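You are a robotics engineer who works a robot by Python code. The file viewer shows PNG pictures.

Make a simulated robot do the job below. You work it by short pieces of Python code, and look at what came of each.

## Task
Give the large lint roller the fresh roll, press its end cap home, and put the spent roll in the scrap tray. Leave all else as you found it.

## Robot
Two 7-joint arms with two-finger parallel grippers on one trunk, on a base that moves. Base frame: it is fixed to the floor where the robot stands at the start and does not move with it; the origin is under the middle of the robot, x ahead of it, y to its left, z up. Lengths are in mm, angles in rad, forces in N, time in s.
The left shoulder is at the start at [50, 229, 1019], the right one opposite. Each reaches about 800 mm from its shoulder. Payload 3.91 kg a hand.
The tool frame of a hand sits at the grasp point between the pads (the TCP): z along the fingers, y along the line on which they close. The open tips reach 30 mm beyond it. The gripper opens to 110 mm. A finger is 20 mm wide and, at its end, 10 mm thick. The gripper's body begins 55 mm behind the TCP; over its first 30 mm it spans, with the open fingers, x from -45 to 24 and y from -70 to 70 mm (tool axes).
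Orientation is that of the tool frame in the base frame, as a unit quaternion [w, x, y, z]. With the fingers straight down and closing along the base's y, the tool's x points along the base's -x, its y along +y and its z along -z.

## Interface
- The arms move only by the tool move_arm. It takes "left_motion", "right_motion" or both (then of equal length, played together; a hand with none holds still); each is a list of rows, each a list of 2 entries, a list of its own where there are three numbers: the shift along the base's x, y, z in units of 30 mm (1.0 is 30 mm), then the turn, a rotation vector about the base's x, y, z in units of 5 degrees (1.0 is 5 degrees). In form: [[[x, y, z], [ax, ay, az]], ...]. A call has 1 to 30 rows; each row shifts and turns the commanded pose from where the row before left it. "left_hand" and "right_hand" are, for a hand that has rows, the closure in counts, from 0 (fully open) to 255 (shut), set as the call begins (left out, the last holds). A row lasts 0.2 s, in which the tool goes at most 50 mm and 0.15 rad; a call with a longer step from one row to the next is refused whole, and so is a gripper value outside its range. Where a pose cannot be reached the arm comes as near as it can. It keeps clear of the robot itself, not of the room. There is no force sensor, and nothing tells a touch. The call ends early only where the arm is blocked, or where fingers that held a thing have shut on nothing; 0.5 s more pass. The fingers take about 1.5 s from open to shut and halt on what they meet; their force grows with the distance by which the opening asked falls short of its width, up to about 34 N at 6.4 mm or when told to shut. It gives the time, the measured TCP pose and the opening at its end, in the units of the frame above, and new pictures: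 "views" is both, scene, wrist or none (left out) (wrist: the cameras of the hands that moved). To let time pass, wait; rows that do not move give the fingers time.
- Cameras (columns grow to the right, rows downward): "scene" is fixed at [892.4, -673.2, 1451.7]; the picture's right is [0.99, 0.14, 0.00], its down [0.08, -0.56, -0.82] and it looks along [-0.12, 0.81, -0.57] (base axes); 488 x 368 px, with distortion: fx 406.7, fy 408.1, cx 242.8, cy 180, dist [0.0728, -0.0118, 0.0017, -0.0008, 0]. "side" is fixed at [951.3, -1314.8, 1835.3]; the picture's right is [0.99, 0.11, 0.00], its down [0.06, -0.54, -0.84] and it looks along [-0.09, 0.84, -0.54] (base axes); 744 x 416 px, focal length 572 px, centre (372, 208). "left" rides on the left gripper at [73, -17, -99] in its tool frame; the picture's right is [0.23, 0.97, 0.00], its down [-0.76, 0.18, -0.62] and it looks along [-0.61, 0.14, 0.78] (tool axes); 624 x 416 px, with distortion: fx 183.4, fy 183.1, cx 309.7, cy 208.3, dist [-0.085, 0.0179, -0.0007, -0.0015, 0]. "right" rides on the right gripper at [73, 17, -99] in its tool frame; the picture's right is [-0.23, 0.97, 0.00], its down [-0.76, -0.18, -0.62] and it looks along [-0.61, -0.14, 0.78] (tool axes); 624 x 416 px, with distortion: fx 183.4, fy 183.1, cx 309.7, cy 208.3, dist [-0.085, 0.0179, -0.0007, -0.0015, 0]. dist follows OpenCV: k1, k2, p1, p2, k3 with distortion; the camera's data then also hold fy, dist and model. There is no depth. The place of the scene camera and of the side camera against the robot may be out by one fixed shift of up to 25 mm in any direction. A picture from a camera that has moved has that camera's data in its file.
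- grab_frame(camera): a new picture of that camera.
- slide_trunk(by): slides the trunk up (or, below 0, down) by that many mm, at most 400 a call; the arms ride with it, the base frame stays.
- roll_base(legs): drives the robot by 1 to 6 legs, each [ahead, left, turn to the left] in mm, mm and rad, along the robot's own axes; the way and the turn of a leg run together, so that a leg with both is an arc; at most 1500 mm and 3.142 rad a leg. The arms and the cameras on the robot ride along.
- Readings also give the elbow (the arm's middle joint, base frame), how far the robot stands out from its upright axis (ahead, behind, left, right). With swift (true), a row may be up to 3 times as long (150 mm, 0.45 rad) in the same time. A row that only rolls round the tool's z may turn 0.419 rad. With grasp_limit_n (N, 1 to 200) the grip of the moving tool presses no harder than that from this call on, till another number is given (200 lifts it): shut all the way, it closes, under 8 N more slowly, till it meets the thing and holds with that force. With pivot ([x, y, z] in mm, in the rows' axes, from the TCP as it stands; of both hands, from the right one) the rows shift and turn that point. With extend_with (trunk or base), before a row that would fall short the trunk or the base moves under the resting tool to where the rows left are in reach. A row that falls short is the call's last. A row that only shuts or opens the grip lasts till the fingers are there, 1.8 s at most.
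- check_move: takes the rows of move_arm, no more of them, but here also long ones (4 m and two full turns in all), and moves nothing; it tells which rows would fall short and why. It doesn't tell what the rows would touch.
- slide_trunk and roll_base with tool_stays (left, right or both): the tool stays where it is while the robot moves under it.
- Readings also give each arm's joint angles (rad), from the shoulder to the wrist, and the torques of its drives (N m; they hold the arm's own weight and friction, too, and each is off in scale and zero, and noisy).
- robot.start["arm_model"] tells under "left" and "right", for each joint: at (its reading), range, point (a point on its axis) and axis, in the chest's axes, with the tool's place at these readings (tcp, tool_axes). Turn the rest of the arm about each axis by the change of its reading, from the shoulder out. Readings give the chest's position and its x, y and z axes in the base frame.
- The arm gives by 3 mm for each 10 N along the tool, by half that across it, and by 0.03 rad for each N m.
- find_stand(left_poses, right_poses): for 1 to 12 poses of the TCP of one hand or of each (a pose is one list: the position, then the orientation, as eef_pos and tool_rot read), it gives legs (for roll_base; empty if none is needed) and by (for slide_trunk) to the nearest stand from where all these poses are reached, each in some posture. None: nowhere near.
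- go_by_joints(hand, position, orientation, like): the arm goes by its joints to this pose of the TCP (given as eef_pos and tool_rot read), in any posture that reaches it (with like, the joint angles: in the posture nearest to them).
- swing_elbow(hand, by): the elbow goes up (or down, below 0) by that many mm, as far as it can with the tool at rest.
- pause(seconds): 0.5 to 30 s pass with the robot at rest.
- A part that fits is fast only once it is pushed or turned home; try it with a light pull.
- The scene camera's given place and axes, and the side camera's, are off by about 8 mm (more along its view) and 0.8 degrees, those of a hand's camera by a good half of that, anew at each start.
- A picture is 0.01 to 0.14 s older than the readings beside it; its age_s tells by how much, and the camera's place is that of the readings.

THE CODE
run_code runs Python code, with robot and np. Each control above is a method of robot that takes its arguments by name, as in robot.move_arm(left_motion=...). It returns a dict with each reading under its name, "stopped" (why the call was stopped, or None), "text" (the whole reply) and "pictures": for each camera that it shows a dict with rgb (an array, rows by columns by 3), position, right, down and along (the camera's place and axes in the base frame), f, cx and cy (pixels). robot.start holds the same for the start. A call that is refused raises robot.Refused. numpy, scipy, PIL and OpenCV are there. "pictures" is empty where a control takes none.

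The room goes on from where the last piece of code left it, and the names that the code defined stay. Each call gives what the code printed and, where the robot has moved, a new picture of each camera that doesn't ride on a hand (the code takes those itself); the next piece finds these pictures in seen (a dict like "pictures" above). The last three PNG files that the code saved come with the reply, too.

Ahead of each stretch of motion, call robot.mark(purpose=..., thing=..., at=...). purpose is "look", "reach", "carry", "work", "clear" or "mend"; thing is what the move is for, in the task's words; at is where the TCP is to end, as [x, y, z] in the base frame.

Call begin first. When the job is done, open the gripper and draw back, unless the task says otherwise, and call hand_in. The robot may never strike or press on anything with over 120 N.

Request:
begin()

```text
The code runs in /workdir/runs/start0.
t: 0.0
left_eef_pos: [394.2, 296.7, 1113.5]
left_tool_rot: [0.0, 0.0, 1.0, 0.0]
left_gripper_width: 110.1
left_joint angles: [2.414, 0.934, -1.785, 1.614, 2.108, -2.011, 0.749]
left_joint torques: [9.84, -4.28, 4.61, -2.42, -0.03, 0.01, -0.01]
left_elbow: [184.0, 469.0, 1165.3]
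right_eef_pos: [466.4, -38.7, 1122.9]
right_tool_rot: [0.0, 0.001, 1.0, 0.0]
right_gripper_width: 110.1
right_joint angles: [2.105, 0.162, -1.419, 1.073, -1.185, 2.011, -2.103]
right_joint torques: [13.48, 1.61, 4.88, -2.31, -0.07, 0.06, 0.1]
right_elbow: [317.3, -263.2, 1179.3]
trunk travel left (down, up): [-239.0, 264.0]
robot x, y, heading: [1.3, -0.3, -0.005]
stands out: [514.0, 295.0, 533.0, 327.0]
chest position: [-0.2, 0.1, 1019.6]
chest axes: [[1.0, 0.0, 0.0], [0.0, 1.0, 0.0], [0.0, 0.0, 1.0]]
at 0 s; pictures: scene, side
```

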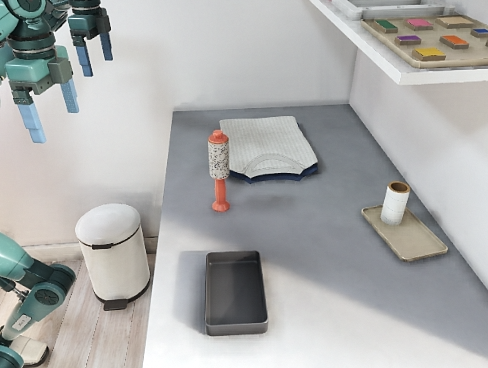

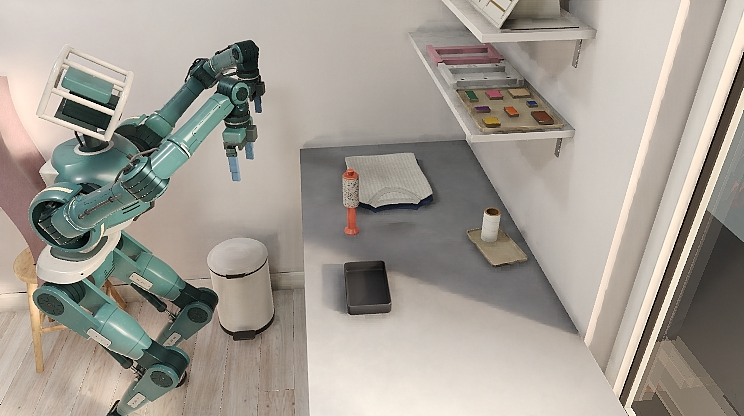

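```python
from PIL import Image
import cv2, json
print({k:(v if k not in('pictures','arm_model','text') else None) for k,v in robot.start.items()})
print(robot.start['arm_model'])
P=robot.start['pictures']
for k,v in P.items(): print(k,{a:b for a,b in v.items() if a!='rgb'})
def up(img,box,s,name):
    im=Image.fromarray(img).crop(box)
    im=im.resize((im.width*s,im.height*s),Image.BICUBIC); im.save(name)
up(P['scene']['rgb'],(160,100,470,350),4,'a.png')
up(P['side']['rgb'],(300,130,560,330),5,'b.png')
l=robot.grab_frame(camera='left'); r=robot.grab_frame(camera='right')
print(l.keys())
Image.fromarray(np.vstack([l['pictures']['left']['rgb'],r['pictures']['right']['rgb']])).save('c.png')
```

```text
{'stopped': None, 'text': None, 't': 0.0, 'left_eef_pos': [394.2, 296.7, 1113.5], 'left_tool_rot': [0.0, 0.0, 1.0, 0.0], 'left_gripper_width': 110.1, 'left_joint angles': [2.414, 0.934, -1.785, 1.614, 2.108, -2.011, 0.749], 'left_joint torques': [9.84, -4.28, 4.61, -2.42, -0.03, 0.01, -0.01], 'left_elbow': [184.0, 469.0, 1165.3], 'right_eef_pos': [466.4, -38.7, 1122.9], 'right_tool_rot': [0.0, 0.001, 1.0, 0.0], 'right_gripper_width': 110.1, 'right_joint angles': [2.105, 0.162, -1.419, 1.073, -1.185, 2.011, -2.103], 'right_joint torques': [13.48, 1.61, 4.88, -2.31, -0.07, 0.06, 0.1], 'right_elbow': [317.3, -263.2, 1179.3], 'trunk travel left (down, up)': [-239.0, 264.0], 'robot x, y, heading': [1.3, -0.3, -0.005], 'stands out': [514.0, 295.0, 533.0, 327.0], 'chest position': [-0.2, 0.1, 1019.6], 'chest axes': [[1.0, 0.0, 0.0], [0.0, 1.0, 0.0], [0.0, 0.0, 1.0]], 'pictures': None, 'arm_model': None}
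{'left': {'at': [2.41362, 0.93305, -1.7846, 1.61391, 2.10853, -2.0101, 0.74944], 'range': [[-1.15192, 2.96706], [-0.40143, 2.56563], [-2.56563, 2.56563], [0.03491, 2.51327], [-2.86234, 2.86234], [-2.00713, 2.00713], [-3.00197, 3.00197]], 'point': [[50.0, 164.6, 0.0], [50.0, 229.0, 0.0], [86.8, 303.7, 41.3], [186.4, 466.4, 146.7], [258.6, 422.9, 196.8], [393.8, 297.2, 283.6], [393.8, 297.2, 228.6]], 'axis': [[0.0, -1.0, 0.0], [-0.7466, 0.0, 0.6653], [-0.3961, -0.8034, -0.4445], [0.6161, 0.1263, -0.7774], [-0.6631, 0.6159, -0.4254], [-0.6807, -0.7326, 0.0003], [0.0001, 0.0004, 1.0]], 'slides': [False, False, False, False, False, False, False], 'tcp': [393.8, 297.1, 93.6], 'tool_axes': [[-1.0, -0.0008, 0.0001], [-0.0008, 1.0, -0.0004], [-0.0001, -0.0004, -1.0]]}, 'right': {'at': [2.10417, 0.16301, -1.41948, 1.07285, -1.18578, 2.00992, -2.10365], 'range': [[-1.15192, 2.96706], [-0.40143, 2.56563], [-2.56563, 2.56563], [0.03491, 2.51327], [-2.86234, 2.86234], [-2.00713, 2.00713], [-3.00197, 3.00197]], 'point': [[50.0, -164.6, 0.0], [50.0, -229.0, 0.0], [129.0, -244.1, 46.7], [314.6, -259.8, 159.8], [373.1, -197.1, 207.4], [466.9, -38.1, 294.1], [466.9, -38.1, 239.1]], 'axis': [[0.0, -1.0, 0.0], [0.5084, 0.0, -0.8611], [0.8497, -0.1622, 0.5017], [-0.5237, -0.1488, 0.8388], [0.4598, 0.7796, 0.4253], [-0.8614, 0.508, 0.0], [0.0, 0.0001, -1.0]], 'slides': [False, False, False, False, False, False, False], 'tcp': [466.9, -38.1, 104.1], 'tool_axes': [[-1.0, 0.0, 0.0], [0.0, 1.0, 0.0001], [0.0, 0.0001, -1.0]]}}
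scene {'position': array([ 892.4, -673.2, 1451.7]), 'right': array([0.9899, 0.1416, 0.    ]), 'down': array([ 0.0807, -0.5643, -0.8216]), 'along': array([-0.1163,  0.8134, -0.57  ]), 'f': 406.7, 'cx': 242.8, 'cy': 180.0, 'fy': 408.1, 'dist': array([ 0.0728, -0.0118,  0.0017, -0.0008,  0.    ]), 'model': 'radial', 'age_s': 0.133}
right {'position': array([ 393.2,  -20.3, 1223. ]), 'right': array([2.272e-01, 9.738e-01, 4.000e-04]), 'down': array([ 0.7617, -0.178 ,  0.623 ]), 'along': array([ 0.6068, -0.1413, -0.7822]), 'f': 183.4, 'cx': 309.7, 'cy': 208.3, 'fy': 183.1, 'dist': array([-0.085 ,  0.0179, -0.0007, -0.0015,  0.    ]), 'model': 'radial', 'age_s': 0.118}
left {'position': array([ 321.1,  280.2, 1211.7]), 'right': array([-2.283e-01,  9.736e-01, -4.000e-04]), 'down': array([0.7616, 0.1788, 0.6229]), 'along': array([ 0.6064,  0.1418, -0.7824]), 'f': 183.4, 'cx': 309.7, 'cy': 208.3, 'fy': 183.1, 'dist': array([-0.085 ,  0.0179, -0.0007, -0.0015,  0.    ]), 'model': 'radial', 'age_s': 0.134}
side {'position': array([  951.3, -1314.8,  1835.3]), 'right': array([0.9944, 0.1055, 0.    ]), 'down': array([ 0.0571, -0.538 , -0.841 ]), 'along': array([-0.0888,  0.8363, -0.541 ]), 'f': 571.5, 'cx': 372.0, 'cy': 208.0, 'age_s': 0.129}
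dict_keys(['stopped', 'text', 'taken', 'pictures'])
at 0 s; pictures: a.png, b.png, c.png
```

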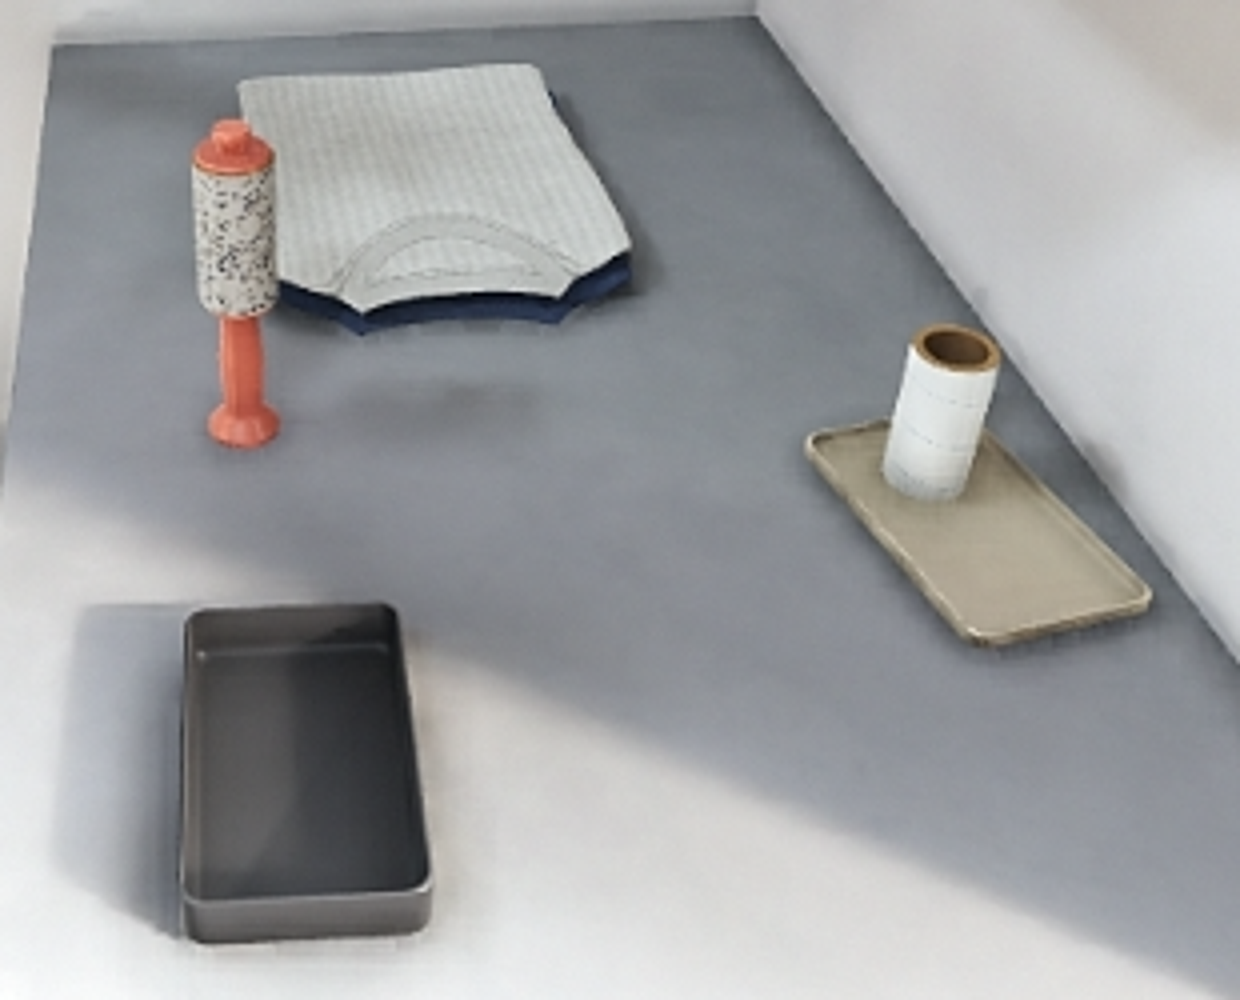

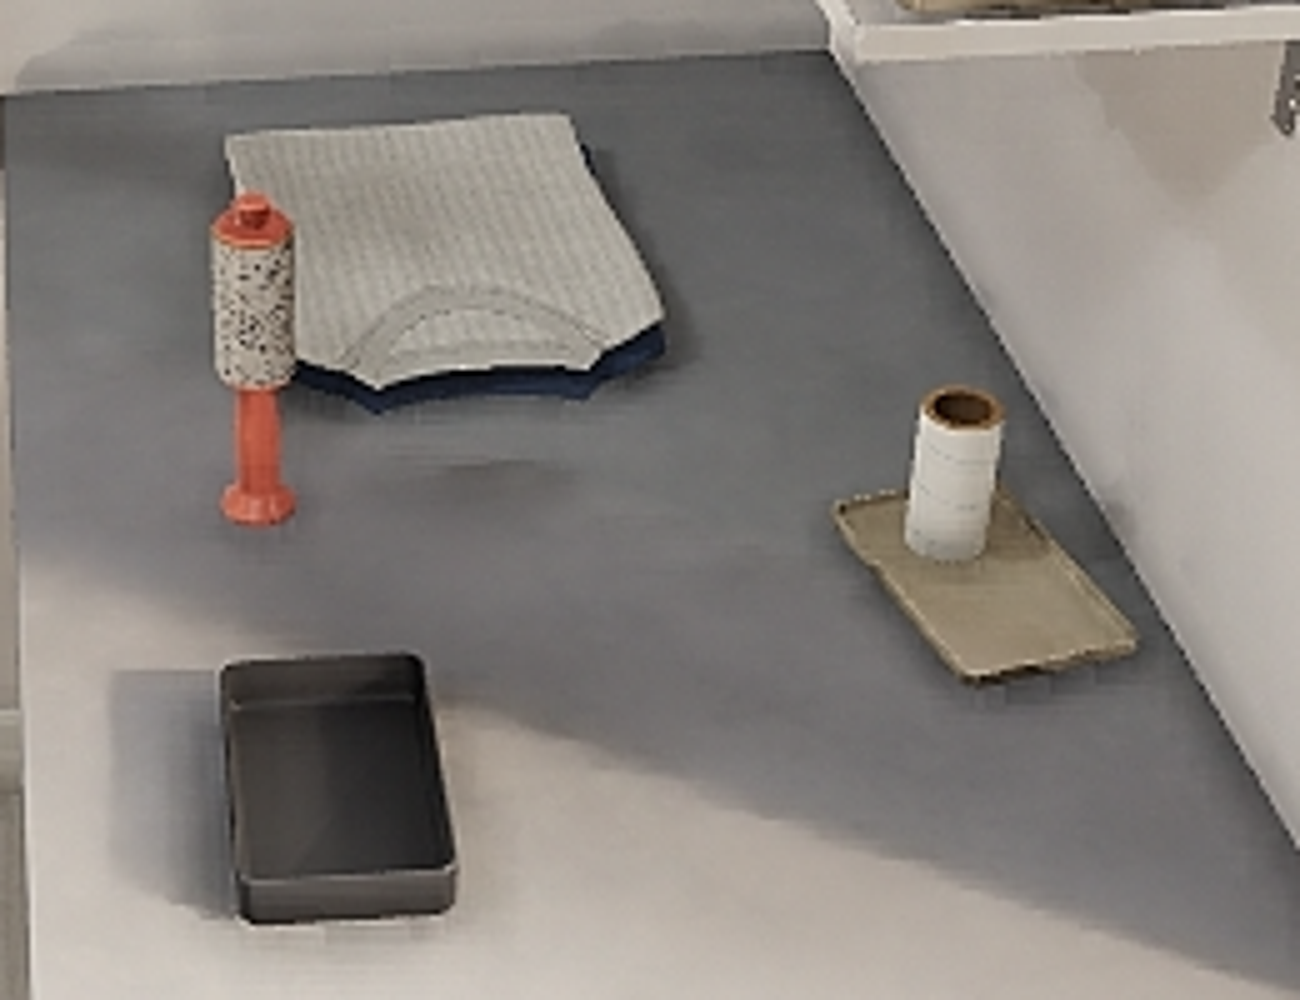

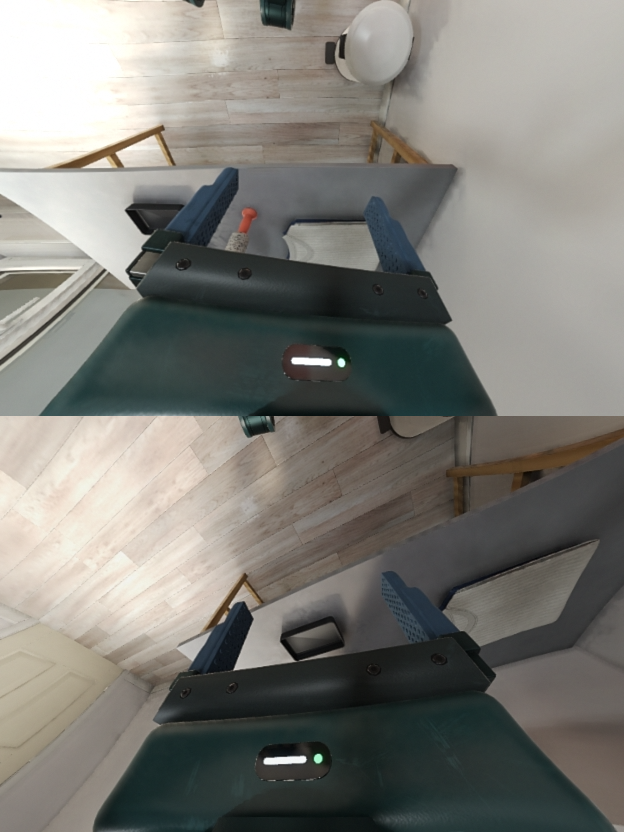

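```python
from scipy.spatial.transform import Rotation as Rot
from scipy.optimize import least_squares
def Kd(c):
    K=np.array([[c['f'],0,c['cx']],[0,c.get('fy',c['f']),c['cy']],[0,0,1.]])
    return K,np.array(c.get('dist',np.zeros(5)),float)
def RC(c):
    R=np.array([c['right'],c['down'],c['along']],float)
    u,s,vt=np.linalg.svd(R); return u@vt
def ray(c,uv):
    K,d=Kd(c)
    p=cv2.undistortPointsIter(np.array([[uv]],float),K,d,None,None,(3,100,1e-9))[0,0]
    v=RC(c).T@np.array([p[0],p[1],1]); return np.array(c['position'],float),v/np.linalg.norm(v)
def proj(c,X):
    K,d=Kd(c); X=np.atleast_2d(X).astype(float)
    Y=(X-np.array(c['position']))@RC(c).T
    return cv2.projectPoints(Y,np.zeros(3),np.zeros(3),K,d)[0].reshape(-1,2)
def tri(obs):
    A=np.zeros((3,3));b=np.zeros(3)
    for c,uv in obs:
        o,v=ray(c,uv);M=np.eye(3)-np.outer(v,v);A+=M;b+=M@o
    X=np.linalg.solve(A,b)
    return X.round(1),[ (proj(c,X)[0]-uv).round(1) for c,uv in obs]
def onz(c,uv,z):
    o,v=ray(c,uv); return (o+v*(z-o[2])/v[2]).round(1)
S0,D0=P['scene'],P['side']; L0=l['pictures']['left'];R0=r['pictures']['right']
a=lambda x,y:(160+x/4-.5,100+y/4-.5)
b=lambda x,y:(300+x/5-.5,130+y/5-.5)
for n,p,q in [('knobtop',(231,127),(253,201)),('foot',(244,428),(257,506)),('freshtop',(955,346),(962,407)),('freshbot',(925,483),(946,543)),('tabFL',(52,45),(5,97)),('tabFR',(757,15),(832,50)),('trayNR',(430,885),(456,868)),('trayNL',(187,897),(240,879)),('trayFL',(189,612),(223,664)),('trayFR',(394,603),(417,654)),('tanN',(982,640),(970,678)),('tanL',(808,440),(836,507)),('tanR',(1150,597),(1136,640))]:
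    print(n,tri([(S0,a(*p)),(D0,b(*q))]))
up(L0['rgb'],(110,150,470,290),4,'a.png')
up(R0['rgb'],(240,100,624,280),4,'b.png')
```

```text
knobtop (array([ 756.4,  -33. , 1112.5]), [array([ 1. , -3.6]), array([-0.7,  2.5])])
foot (array([751.3,  -9.3, 912.1]), [array([0.8, 0.6]), array([-0.6, -0.4])])
freshtop (array([1169.1,  240.9,  838.3]), [array([ 0.6, -1.8]), array([-0.4,  1.5])])
freshbot (array([1162.9,  201.4,  757.5]), [array([ 1.5, -2.3]), array([-1.1,  2. ])])
tabFL (array([491. , 518.8, 879.2]), [array([ 0.8, -2.3]), array([-0.7,  2.1])])
tabFR (array([1131.9, 1148.8,  656. ]), [array([0.2, 0.4]), array([-0.2, -0.4])])
trayNR (array([ 876.9, -222.1,  842.8]), [array([3.6, 0.1]), array([-2.5,  0. ])])
trayNL (array([ 773.3, -253. ,  854.9]), [array([2. , 0.7]), array([-1.4, -0.4])])
trayFL (array([ 747. , -124.3,  889.5]), [array([1.6, 0.9]), array([-1.1, -0.6])])
trayFR (array([844.8, -84.6, 871.9]), [array([2.9, 0.3]), array([-2.1, -0.2])])
tanN (array([1163.5,   34.8,  781.2]), [array([ 1.8, -2. ]), array([-1.3,  1.6])])
tanL (array([1094.8,  245.9,  749.7]), [array([ 1.6, -2.2]), array([-1.2,  1.9])])
tanR (array([1269.9,   99.2,  768.5]), [array([ 1.2, -2. ]), array([-0.9,  1.6])])
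at 0 s; pictures: a.png, b.png
```

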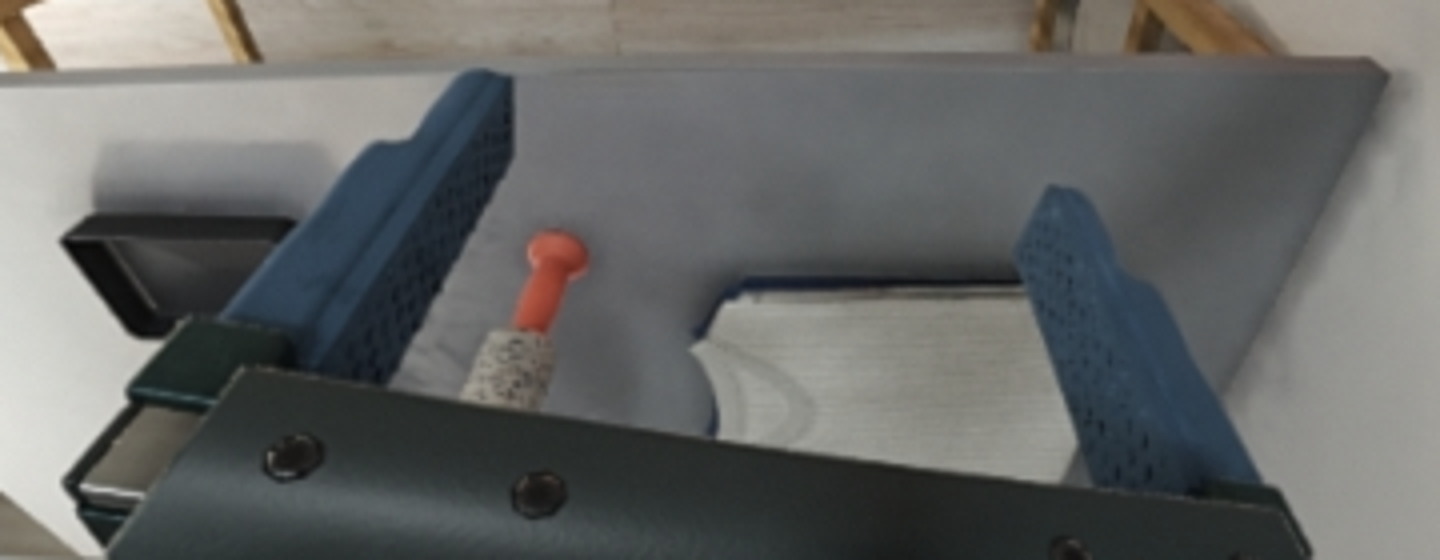

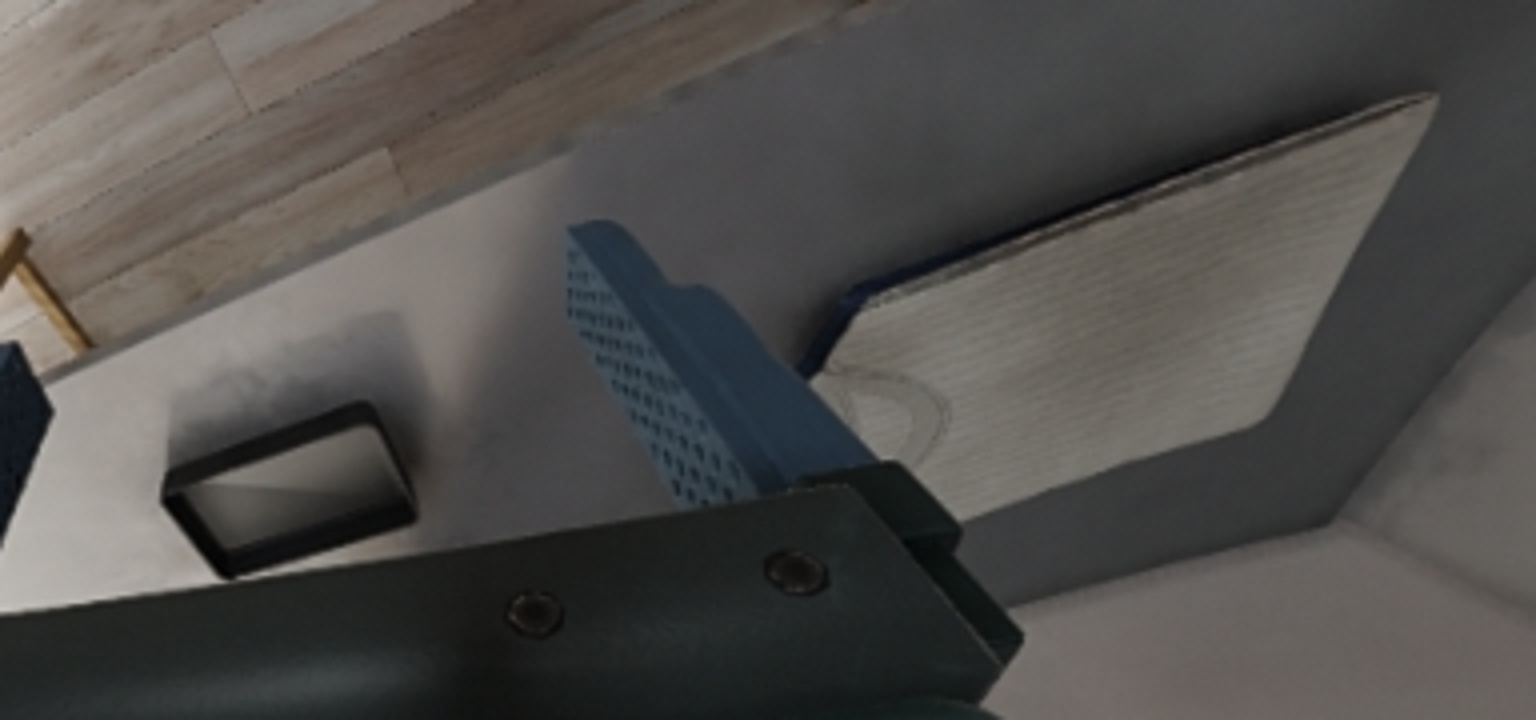

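```python
lc=lambda x,y:(110+x/4-.5,150+y/4-.5)
rc=lambda x,y:(240+x/4-.5,100+y/4-.5)
cams={'S':S0,'D':D0,'L':L0,'R':R0}
pts={
'knob':{'S':a(231,127),'D':b(253,201)},
'foot':{'S':a(244,428),'D':b(257,506),'L':lc(559,253)},
'ftop':{'S':a(955,346),'D':b(962,407)},
'fbot':{'S':a(925,481),'D':b(946,543)},
'tabFL':{'S':a(52,45),'D':b(5,97),'L':lc(1388,75)},
'tabFR':{'S':a(757,15),'D':b(832,50),'R':rc(1335,522)},
'trNR':{'S':a(430,885),'D':b(456,868),'R':rc(225,578),'L':lc(135,336)},
'trNL':{'S':a(187,897),'D':b(240,879),'R':rc(163,492),'L':lc(63,240)},
'trFL':{'S':a(189,612),'D':b(223,664),'R':rc(374,418)},
'trFR':{'S':a(394,603),'D':b(417,654),'R':rc(417,520)},
'shFL':{'S':a(238,83),'D':b(226,137),'R':rc(1437,97)},
'shFR':{'S':a(537,66),'D':b(569,116),'R':rc(1267,418)},
'shC':{'S':a(360,311),'D':b(380,388),'R':rc(812,378),'L':lc(692,347)},
'tanN':{'S':a(982,640),'D':b(970,678)},'tanL':{'S':a(808,440),'D':b(836,507)},'tanR':{'S':a(1150,597),'D':b(1136,640)}}
def adj(c,p):
    d=dict(c);R=Rot.from_rotvec(p[3:6]).as_matrix();M=RC(c)@R.T
    d['position']=np.array(c['position'])+p[:3];d['right'],d['down'],d['along']=M;return d
names=list(pts)
X0=np.array([tri([(cams[k],uv) for k,uv in pts[n].items()])[0] for n in names])
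def res(x):
    cp=x[:24].reshape(4,6).copy();sh=x[24:27];X=dict(zip(names,x[27:].reshape(-1,3)))
    out=[cp[:2,:3].ravel()/7,cp[:2,3:].ravel()/.010,cp[2:,:3].ravel()/3,cp[2:,3:].ravel()/.006,sh/12]
    cp[:2,:3]+=sh
    C={k:adj(cams[k],cp[i]) for i,k in enumerate('SDLR')}
    for n in names:
        for k,uv in pts[n].items(): out.append((proj(C[k],X[n])[0]-uv)/.6)
    out.append((X['knob']-X['foot'])[:2]/1);out.append((X['ftop']-X['fbot'])[:2]/1)
    out.append([X['tabFL'][2]-X['tabFR'][2],(X['foot'][2]-3-X['tabFL'][2])/2,(X['fbot'][2]-3-X['tabFL'][2])/2])
    out.append([X[k][2]-X['trNR'][2] for k in('trNL','trFL','trFR')])
    out.append([X[k][2]-X['tanN'][2] for k in('tanL','tanR')])
    return np.concatenate(out)
s=least_squares(res,np.r_[np.zeros(27),X0.ravel()],x_scale='jac')
print(s.cost,s.x[:24].reshape(4,6).round(3),s.x[24:27])
for n,X in zip(names,s.x[27:].reshape(-1,3)):print(n,X.round(1))
cp=s.x[:24].reshape(4,6).copy();cp[:2,:3]+=s.x[24:27]
S1=adj(S0,cp[0]);D1=adj(D0,cp[1])
up(S0['rgb'],(195,120,245,220),12,'a.png');up(D0['rgb'],(330,160,372,242),14,'b.png');up(S0['rgb'],(355,170,455,270),10,'c.png')
```

```text
18.492650994386995 [[ 2.050e+00  4.525e+00 -1.357e+00 -2.000e-03  3.000e-03 -2.000e-03]
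 [-1.325e+00 -7.330e-01 -1.171e+00 -5.000e-03  0.000e+00  7.000e-03]
 [-5.219e+00  1.990e-01  1.306e+00 -5.000e-03  5.000e-03 -5.000e-03]
 [ 5.086e+00 -8.950e-01 -8.420e-01 -7.000e-03 -4.000e-03 -4.000e-03]] [ 2.13203733 11.14409822 -7.42992237]
knob [717.5 173.  991.7]
foot [717.3 173.  768.7]
ftop [1150.7  178.5  872.7]
fbot [1151.4  178.3  770. ]
tabFL [429.  722.  766.8]
tabFR [1098.8  881.2  767. ]
trNR [ 873.  -185.8  802. ]
trNL [ 763.7 -206.   801.5]
trFL [726.6 -31.8 802.2]
trFR [837.  -11.7 802.8]
shFL [633.9 591.  808.2]
shFR [889.  669.6 802.7]
shC [779.7 293.8 785.7]
tanN [1156.7   29.2  782.1]
tanL [1081.8  193.5  782. ]
tanR [1255.4   77.4  782. ]
at 0 s; pictures: a.png, b.png, c.png
```

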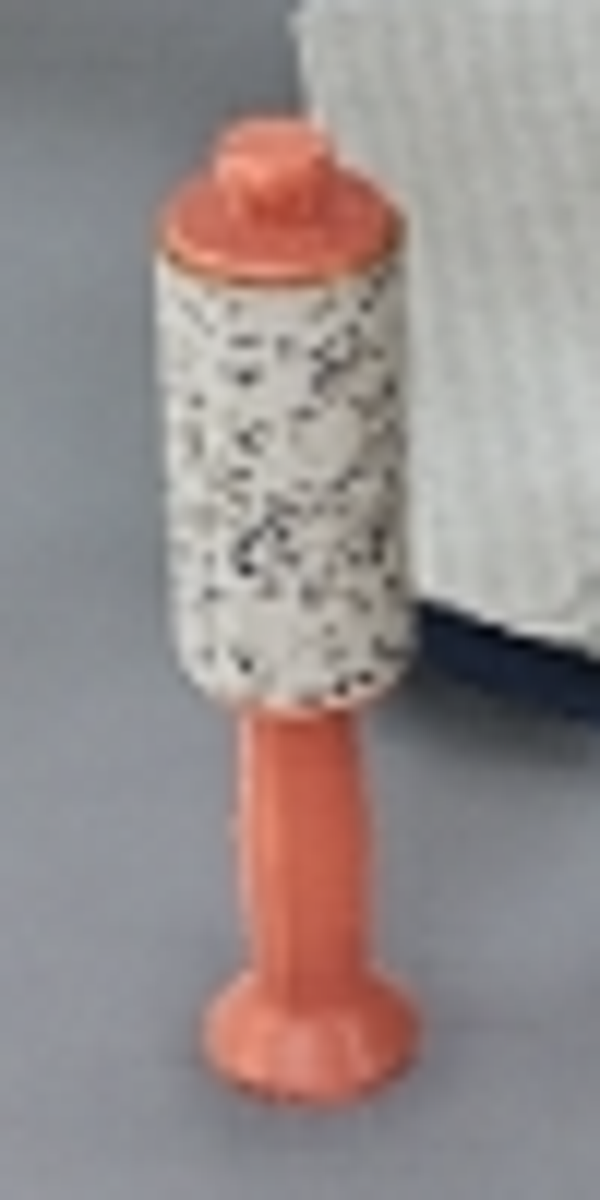

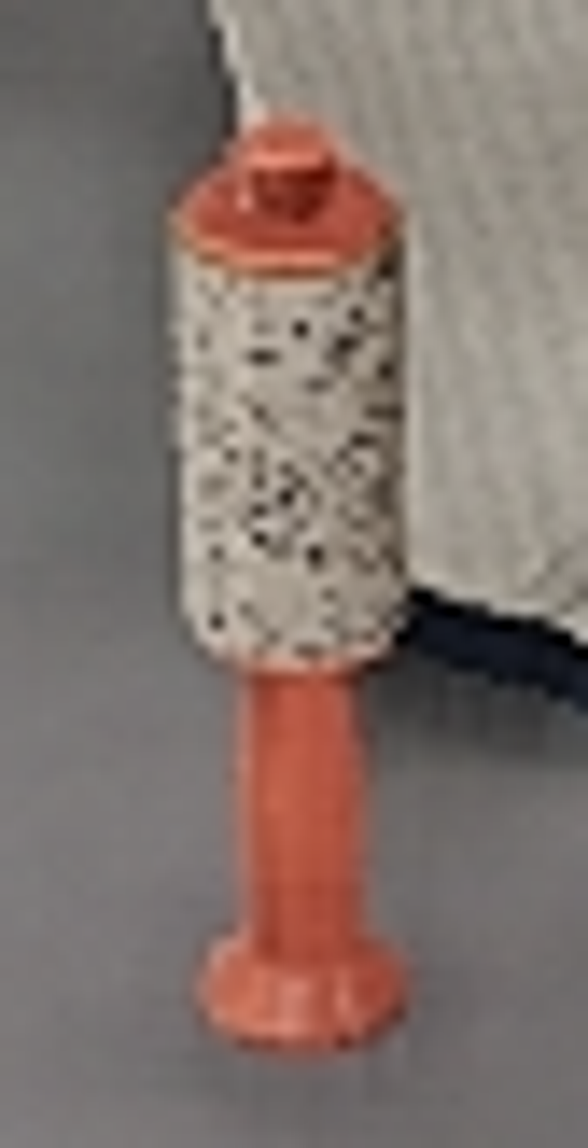

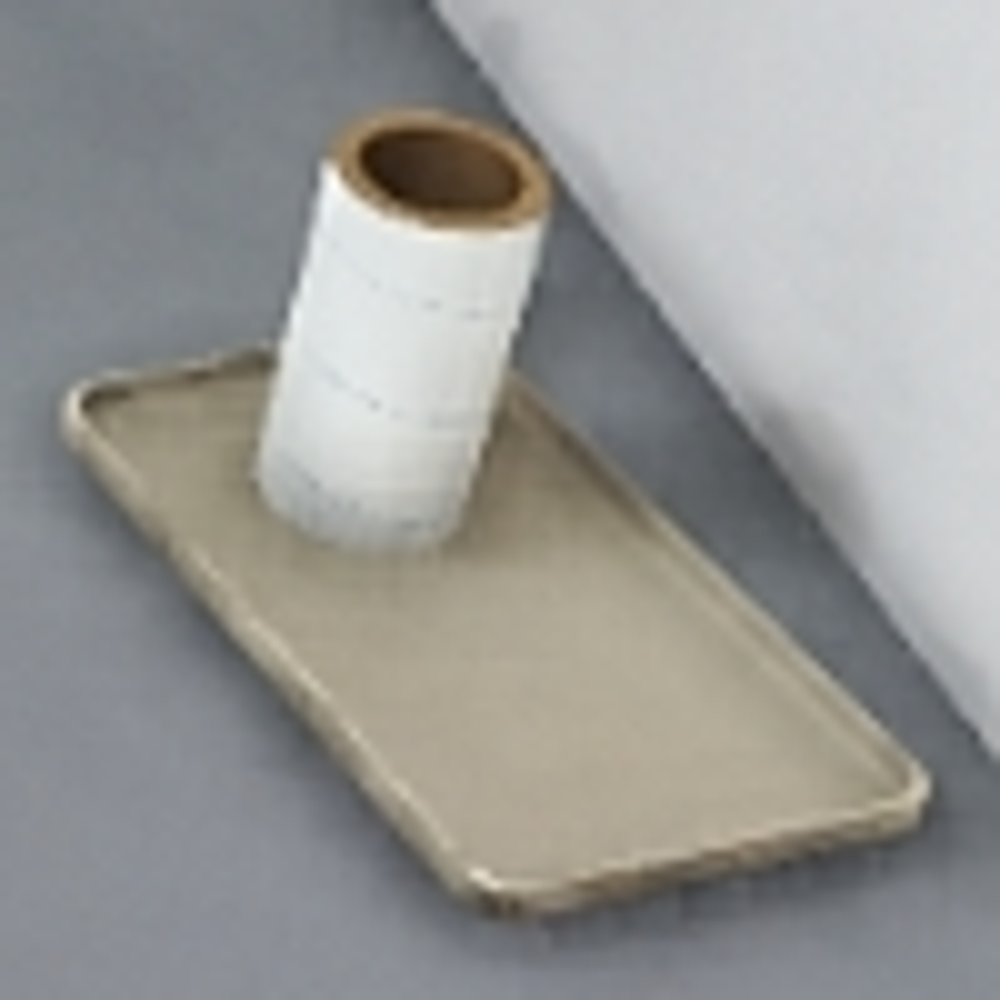

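```python
print('shelf corner',tri([(S1,(402,75)),(D1,(467,136))]))
U=np.array([.973,.231,0]);V=np.array([-.231,.973,0])
def onpl(c,uv,n,d):
    o,v=ray(c,uv);n=np.array(n,float);return (o+v*(d-o@n)/(v@n)).round(1)
print('shelf at wall',onpl(D1,(574,130),U,1273))
zs=onpl(D1,(574,130),U,1273)[2]
for uv in[(467,136),(408,33)]:
    p=onz(D1,uv,zs);print(p,p@U,p@V)
for uv in [(300,149),(309,415)]:
    p=onz(D1,uv,766);print('edge',p,p@U,p@V)
print('bin',tri([(S1,(108,222)),(D1,(238,256)),(L0,(385,40))]))
for n,uv,y in[('rknee',(175,365),-150),('lknee',(205,308),150),('rhip',(50,300),-150),('lhip',(125,262),150),('waist',(78,262),0),('chestfront',(135,190),0)]:
    print(n,onpl(D1,uv,[0,1,0],y))
print('lknee',tri([(S1,(48,292)),(D1,(197,312))]))
for uv in[(163,127),(373,122),(278,25),(195,5)]: print('floor',onz(L0,uv,0))
print('floor',onz(R0,(246,158),0),onz(R0,(257,15),0))
up(D0['rgb'],(0,20,330,416),3,'a.png')
```

```text
shelf corner (array([1038. ,  -69.5, 1233.9]), [array([-0.9, -2. ]), array([0.6, 1.2])])
shelf at wall [1301.5   28.7 1220.2]
[1038.7  -34.6 1220.2] 1002.6625 -273.6055
[ 845.3  812.2 1220.2] 1010.0950999999999 595.0063
edge [428.6 720.2 766. ] 583.394 601.748
edge [ 724.3 -523.8  766. ] 583.7461 -676.9707
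bin (array([170.3, 528. , 346.6]), [array([-0.1,  0.4]), array([-1.2, -0.3]), array([-0.1,  1.8])])
rknee [ 200.  -150.   440.6]
lknee [180.  150.  401.1]
rhip [-138.6 -150.   677.3]
lhip [-76.2 150.  589.2]
waist [-129.2    0.   702.8]
chestfront [126.2   0.  985.3]
lknee (array([159.1, 126.4, 401.6]), [array([0., 0.]), array([-0., -0.])])
floor [ 817.6 -587.6    0. ]
floor [495.1 728.9   0. ]
floor [176.   87.7   0. ]
floor [ 188.4 -305.1    0. ]
floor [ 795.4 -576.5    0. ] [ 116.5 -215.7    0. ]
at 0 s; pictures: a.png
```

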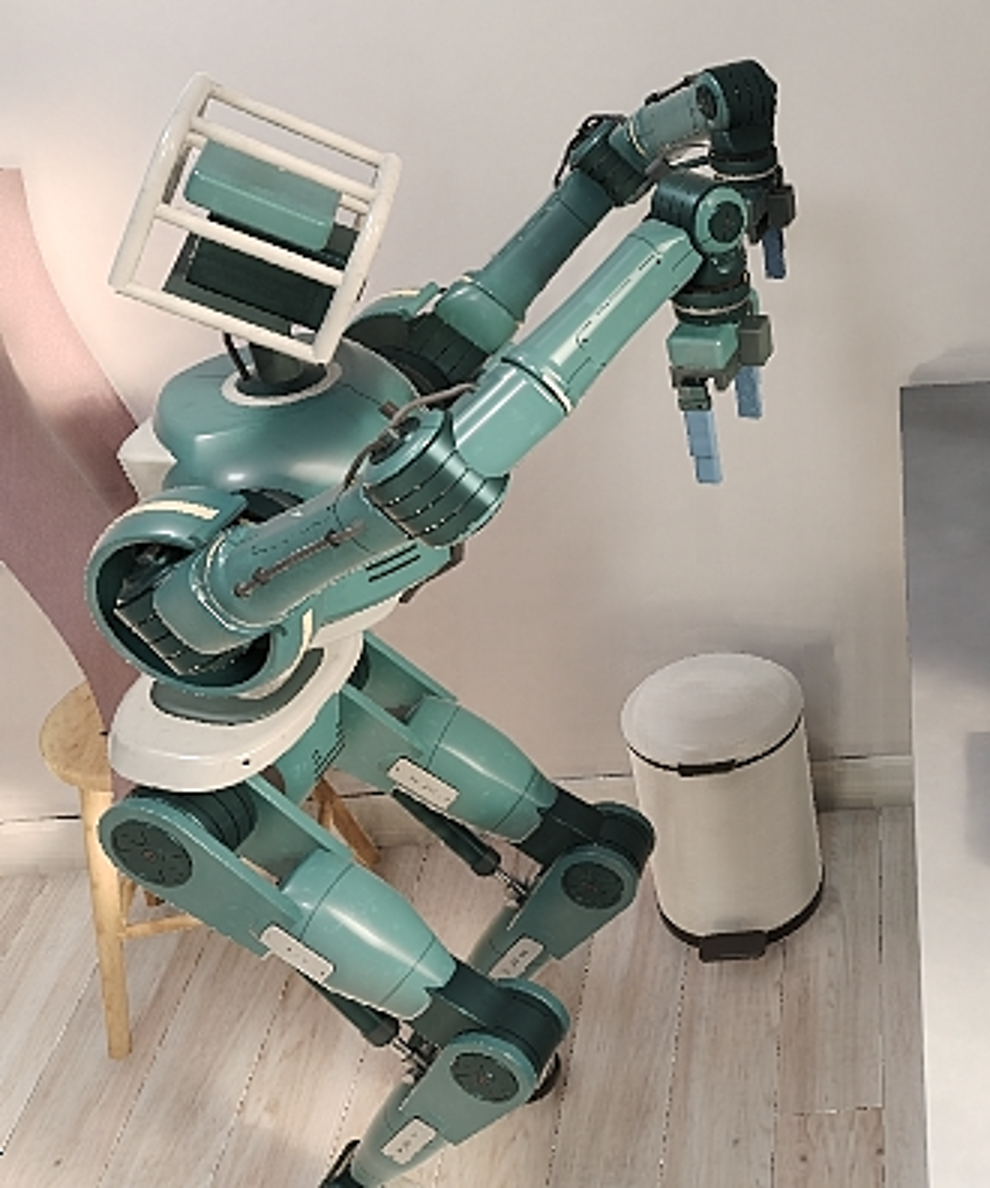

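```python
AM=robot.start['arm_model']
def rodr(k,t):
    K=np.array([[0,-k[2],k[1]],[k[2],0,-k[0]],[-k[1],k[0],0]]);return np.eye(3)+np.sin(t)*K+(1-np.cos(t))*K@K
def fk(h,q,full=False):
    m=AM[h];R=np.eye(3);t=np.zeros(3);ps=[];ax=[]
    for i in range(7):
        p=np.array(m['point'][i]);k=np.array(m['axis'][i]);k=k/np.linalg.norm(k)
        ps.append(R@p+t);ax.append(R@k)
        Ri=rodr(k,q[i]-m['at'][i]);t=R@(p-Ri@p)+t;R=R@Ri
    p=R@np.array(m['tcp'])+t;T=R@np.array(m['tool_axes']).T
    return (p,T,np.array(ps),np.array(ax)) if full else (p,T)
def ori(yaw,pitch):
    y,p=np.radians([yaw,pitch]);f=np.array([np.cos(y),np.sin(y),0]);u=np.array([0,0,1.])
    z=f*np.cos(p)-u*np.sin(p);x=f*np.sin(p)+u*np.cos(p);return np.array([x,np.cross(z,x),z]).T
def ik(h,p,T,q0,it=60,null=.15):
    rg=np.array(AM[h]['range']);q=np.array(q0,float);mid=rg.mean(1);hw=(rg[:,1]-rg[:,0])/2
    for n in range(it):
        P_,T_,ps,ax=fk(h,q,True)
        e=np.r_[(p-P_)/300,Rot.from_matrix(T@T_.T).as_rotvec()]
        J=np.vstack([np.cross(ax,P_-ps).T/300,ax.T])
        Ji=J.T@np.linalg.inv(J@J.T+1e-3*np.eye(6))
        dq=Ji@e
        if n<it-10:dq+=(np.eye(7)-Ji@J)@(-null*((q-mid)/hw)**5)
        dq*=min(1,.4/max(1e-9,abs(dq).max()));q=np.clip(q+dq,rg[:,0],rg[:,1])
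    return q,np.linalg.norm(e)*300,np.minimum(q-rg[:,0],rg[:,1]-q).min(),ps[3]
def ikw(h,st,p,T,q0,**k):
    Rz=rodr([0,0,1],np.radians(st[2]));c=np.array([st[0],st[1],st[3]])
    q,e,m,el=ik(h,Rz.T@(np.array(p)-c),Rz.T@T,q0,**k);return q,e,m,Rz@el+c
qL=robot.start['left_joint angles'];qR=robot.start['right_joint angles']
np.set_printoptions(suppress=True,precision=2,linewidth=160)
for uc,vc,hd,z in[(380,-80,43,1050),(390,-100,48,1080),(370,-120,53,1080)]:
    c=U*uc+V*vc;st=(c[0],c[1],hd,z);print('stand',np.array(st))
    q=qR
    for n,p,y,pt in[('cap',(717,173,1060),180,90),('cap',(717,173,1060),140,90),('cap',(717,173,1060),110,90),('cap',(717,173,1003),110,90),('capdown',(830,110,810),110,90),('roll',(717,173,950),110,50),('rollup',(717,173,1075),110,50),('tray',(800,-110,850),80,50),('fresh',(1151,178,852),30,50)]:
        q,e,m,el=ikw('right',st,p,ori(y,pt),q);print(n,y,q,round(e,1),round(m,2),el.round())
    for y in(-10,-30,-50):
        q,e,m,el=ikw('left',st,(717,173,822),ori(y,12),[.3,.5,-.5,1.6,0,0,0]);print('L',y,q,round(e,1),round(m,2),el.round())
```

```text
stand [ 388.22    9.94   43.   1050.  ]
cap 180 [ 2.24  0.6  -1.67  1.92 -0.96  1.65 -1.08] 0.0 0.36 [ 843.  -98. 1214.]
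cap 140 [ 2.25  0.6  -1.69  1.92 -0.95  1.64 -0.39] 0.0 0.36 [ 842.  -98. 1216.]
cap 110 [ 2.25  0.6  -1.68  1.92 -0.95  1.64  0.14] 0.0 0.36 [ 842.  -98. 1216.]
cap 110 [ 2.13  0.63 -1.7   2.03 -1.08  1.56  0.2 ] 0.0 0.45 [ 858.  -92. 1187.]
capdown 110 [ 1.53  1.01 -1.7   2.07 -1.67  1.44 -0.09] 0.0 0.44 [ 886. -183. 1041.]
roll 110 [ 1.52  1.11 -1.33  2.4  -1.53  1.03  0.15] 0.0 0.11 [ 878. -213. 1048.]
rollup 110 [ 1.84  1.01 -1.2   2.22 -1.18  1.25  0.16] 0.0 0.29 [ 879. -191. 1104.]
tray 80 [ 1.14  2.39 -1.66  2.5  -1.05  0.56 -0.98] 0.0 0.02 [ 594. -422. 1136.]
fresh 30 [ 1.34  0.85 -1.34  1.2  -2.15  0.99  0.69] 0.0 0.71 [ 888. -139. 1004.]
L -10 [ 0.87  0.44 -1.65  2.15 -0.41 -0.83 -1.83] 0.0 0.36 [352. 445. 862.]
L -30 [ 0.22  0.28 -0.82  2.06 -2.27  0.69 -0.45] 0.0 0.45 [278. 318. 758.]
L -50 [ 0.56  0.41 -1.02  1.88 -1.54  0.69 -0.9 ] 0.0 0.64 [314. 402. 809.]
stand [ 402.57   -7.21   48.   1080.  ]
cap 180 [ 2.19  0.65 -1.67  2.02 -1.01  1.61 -0.95] 0.0 0.4 [ 876.  -81. 1227.]
cap 140 [ 2.2   0.65 -1.69  2.02 -1.01  1.6  -0.26] 0.0 0.4 [ 875.  -82. 1229.]
cap 110 [ 2.2   0.65 -1.68  2.02 -1.01  1.6   0.26] 0.0 0.4 [ 875.  -82. 1229.]
cap 110 [ 2.06  0.67 -1.71  2.11 -1.15  1.53  0.32] 0.0 0.4 [ 889.  -73. 1198.]
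capdown 110 [ 1.42  1.06 -1.68  2.12 -1.76  1.41 -0.  ] 0.0 0.39 [ 911. -175. 1053.]
roll 110 [ 1.4   1.15 -1.32  2.47 -1.71  1.01  0.28] 0.0 0.04 [ 906. -201. 1061.]
rollup 110 [ 1.75  1.07 -1.18  2.34 -1.29  1.22  0.28] 0.0 0.18 [ 909. -181. 1117.]
tray 80 [ 0.97  2.42 -1.81  2.51 -0.93  0.3  -1.21] 13.5 0.0 [ 646. -407. 1200.]
fresh 30 [-1.05  2.57 -0.13  1.38  0.93 -0.02 -0.97] 139.4 0.0 [ 890.  -64. 1193.]
L -10 [ 0.83  0.44 -1.67  2.07 -0.48 -0.68 -1.79] 0.0 0.45 [322. 417. 884.]
L -30 [ 0.33  0.36 -0.97  1.96 -2.08  0.54 -0.56] 0.0 0.55 [267. 325. 804.]
L -50 [ 0.51  0.35 -0.99  1.76 -1.45  0.79 -1.09] 0.0 0.75 [302. 358. 826.]
stand [ 387.73  -31.29   53.   1080.  ]
cap 180 [ 2.18  0.72 -1.7   1.99 -1.04  1.64 -0.96] 0.0 0.37 [ 874.  -81. 1219.]
cap 140 [ 2.19  0.72 -1.71  1.99 -1.04  1.64 -0.26] 0.0 0.37 [ 874.  -82. 1221.]
cap 110 [ 2.19  0.72 -1.71  1.99 -1.04  1.64  0.26] 0.0 0.37 [ 874.  -82. 1220.]
cap 110 [ 2.05  0.75 -1.72  2.08 -1.18  1.56  0.31] 0.0 0.43 [ 887.  -75. 1189.]
capdown 110 [ 1.4   1.13 -1.65  2.09 -1.75  1.41 -0.02] 0.0 0.42 [ 907. -176. 1053.]
roll 110 [ 1.39  1.23 -1.31  2.45 -1.7   1.    0.26] 0.0 0.07 [ 902. -204. 1063.]
rollup 110 [ 1.73  1.14 -1.17  2.31 -1.31  1.24  0.27] 0.0 0.2 [ 905. -180. 1111.]
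tray 80 [ 0.97  2.45 -1.84  2.51 -0.91  0.27 -1.21] 10.3 0.0 [ 655. -409. 1203.]
fresh 30 [-1.06  2.57 -0.2   1.32  0.42  0.03 -0.42] 118.3 0.0 [ 879.  -46. 1189.]
L -10 [ 0.94  0.37 -1.71  1.95 -0.45 -0.56 -1.72] 0.0 0.56 [303. 393. 903.]
L -30 [ 0.54  0.34 -1.13  1.82 -1.86  0.46 -0.65] 0.0 0.69 [263. 327. 829.]
L -50 [ 0.61  0.24 -1.03  1.59 -1.34  0.86 -1.19] 0.0 0.65 [298. 327. 836.]
at 0 s; pictures: none, as the robot has not moved
```

```python
for uc,vc,hd,z in[(340,-80,38,1020),(350,-90,36,1020),(340,-80,38,1070)]:
    c=U*uc+V*vc;st=(c[0],c[1],hd,z);print('stand',np.array(st))
    q=qR
    for n,p,y,pt in[('cap',(717,173,1070),105,90),('cap',(717,173,1003),105,90),('capdown',(850,130,810),105,90),('roll',(717,173,950),105,50),('rollup',(717,173,1075),105,50),('tray',(800,-100,850),105,50),('fresh',(1151,178,852),30,50),('fresh',(1151,178,1000),30,50)]:
        q,e,m,el=ikw('right',st,p,ori(y,pt),q);print(n,y,q,round(e,1),round(m,2),el.round())
    for y in(-50,):
        q,e,m,el=ikw('left',st,(717,173,822),ori(y,15),qL);print('L',y,q,round(e,1),round(m,2),el.round())
print(ori(180,90))
```

```text
stand [ 349.3    0.7   38.  1020. ]
cap 105 [ 2.3   0.48 -1.73  1.65 -0.92  1.71 -0.01] 0.0 0.3 [ 776. -117. 1207.]
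cap 105 [ 2.17  0.53 -1.73  1.8  -1.04  1.6   0.07] 0.0 0.41 [ 798. -116. 1174.]
capdown 105 [ 1.65  0.79 -1.73  1.73 -1.54  1.45 -0.23] 0.0 0.55 [ 839. -168. 1034.]
roll 105 [ 1.63  0.98 -1.36  2.21 -1.45  1.06  0.09] 0.0 0.3 [ 830. -228. 1036.]
rollup 105 [ 1.91  0.89 -1.26  2.01 -1.16  1.28  0.09] 0.0 0.5 [ 825. -207. 1095.]
tray 105 [ 1.24  1.96 -1.42  2.21 -0.91  1.   -1.17] 0.0 0.31 [ 636. -438. 1056.]
fresh 30 [ 1.51  0.56 -1.51  0.77 -1.91  0.9   0.44] 0.0 0.73 [ 836.  -99. 1004.]
fresh 30 [ 1.78  0.48 -1.54  0.61 -1.76  1.12  0.3 ] 0.0 0.58 [ 826.  -78. 1079.]
L -50 [ 1.13  0.56 -1.53  1.87  2.01 -0.28  2.25] 0.0 0.64 [351. 481. 903.]
stand [ 361.34   -6.72   36.   1020.  ]
cap 105 [ 2.3   0.41 -1.72  1.62 -0.9   1.69 -0.01] 0.0 0.32 [ 777. -118. 1212.]
cap 105 [ 2.17  0.45 -1.73  1.76 -1.03  1.58  0.07] 0.0 0.42 [ 799. -116. 1179.]
capdown 105 [ 1.65  0.71 -1.75  1.72 -1.52  1.44 -0.21] 0.0 0.56 [ 846. -168. 1037.]
roll 105 [ 1.64  0.89 -1.37  2.2  -1.47  1.06  0.14] 0.0 0.32 [ 840. -226. 1039.]
rollup 105 [ 1.91  0.81 -1.27  2.   -1.18  1.25  0.11] 0.0 0.52 [ 833. -208. 1102.]
tray 105 [ 1.22  1.91 -1.39  2.24 -0.95  0.98 -1.11] 0.0 0.27 [ 649. -450. 1053.]
fresh 30 [ 1.52  0.5  -1.53  0.76 -1.91  0.9   0.47] 0.0 0.73 [ 841. -104. 1006.]
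fresh 30 [ 1.78  0.42 -1.55  0.61 -1.76  1.12  0.32] 0.0 0.57 [ 831.  -83. 1080.]
L -50 [ 1.12  0.65 -1.54  1.94  2.01 -0.26  2.24] 0.0 0.58 [354. 484. 909.]
stand [ 349.3    0.7   38.  1070. ]
cap 105 [ 2.2   0.52 -1.73  1.77 -1.01  1.63  0.05] 0.0 0.38 [ 793. -117. 1232.]
cap 105 [ 2.06  0.55 -1.74  1.88 -1.15  1.54  0.12] 0.0 0.47 [ 812. -112. 1195.]
capdown 105 [ 1.51  0.78 -1.72  1.71 -1.64  1.39 -0.23] 0.0 0.61 [ 839. -166. 1054.]
roll 105 [ 1.47  1.   -1.36  2.25 -1.59  1.01  0.09] 0.0 0.27 [ 829. -232. 1056.]
rollup 105 [ 1.77  0.93 -1.26  2.11 -1.28  1.21  0.1 ] 0.0 0.4 [ 830. -215. 1116.]
tray 105 [ 1.07  1.92 -1.47  2.18 -0.91  0.83 -1.3 ] 0.0 0.34 [ 654. -430. 1114.]
fresh 30 [ 1.42  0.54 -1.51  0.72 -1.93  0.81  0.45] 0.0 0.69 [ 833.  -93. 1031.]
fresh 30 [ 1.69  0.54 -1.55  0.72 -1.8   1.05  0.37] 0.0 0.68 [ 833.  -92. 1104.]
L -50 [ 0.89  0.52 -1.39  1.77  1.94 -0.38  2.12] 0.0 0.74 [335. 456. 898.]
[[-1.  0. -0.]
 [ 0.  1.  0.]
 [ 0.  0. -1.]]
at 0 s; pictures: none, as the robot has not moved
```

```python
th=np.radians(38)+.005
M=np.array([[np.sin(th),-(1-np.cos(th))],[1-np.cos(th),np.sin(th)]])/th
al=np.linalg.solve(M,[354,-1]);print(al)
robot.mark(purpose='reach',thing='large lint roller',at=[746,253,1123])
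last=robot.roll_base(legs=[[float(al[0]),float(al[1]),float(th)]])
print(last['text'])
def grab(c): return robot.grab_frame(camera=c)['pictures'][c]
L1=grab('left');R1=grab('right')
up(L1['rgb'],(0,0,624,416),2,'a.png');up(R1['rgb'],(0,0,624,416),2,'b.png')
```

```text
[ 340.39 -119.24]
t: 2.5
left_eef_pos: [490.4, 474.9, 1113.7]
left_tool_rot: [0.001, -0.325, 0.946, 0.0]
left_gripper_width: 110.1
left_joint angles: [2.414, 0.934, -1.784, 1.614, 2.108, -2.011, 0.749]
left_joint torques: [9.99, -4.41, 4.5, -2.23, -0.09, 0.06, 0.01]
left_elbow: [225.0, 483.3, 1165.4]
right_eef_pos: [752.4, 254.2, 1123.7]
right_tool_rot: [0.0, -0.323, 0.946, 0.0]
right_gripper_width: 110.1
right_joint angles: [2.105, 0.162, -1.419, 1.073, -1.185, 2.011, -2.103]
right_joint torques: [13.72, 2.14, 4.83, -2.14, -0.15, -0.04, 0.14]
right_elbow: [766.4, -13.7, 1177.6]
trunk travel left (down, up): [-239.0, 264.0]
robot x, y, heading: [356.0, -1.9, 0.659]
stands out: [513.0, 295.0, 533.0, 327.0]
chest position: [359.3, -0.1, 1019.3]
chest axes: [[0.791, 0.6119, 0.0005], [-0.6119, 0.791, 0.0], [-0.0004, -0.0003, 1.0]]
at 2 s; pictures: scene, side, a.png, b.png
```

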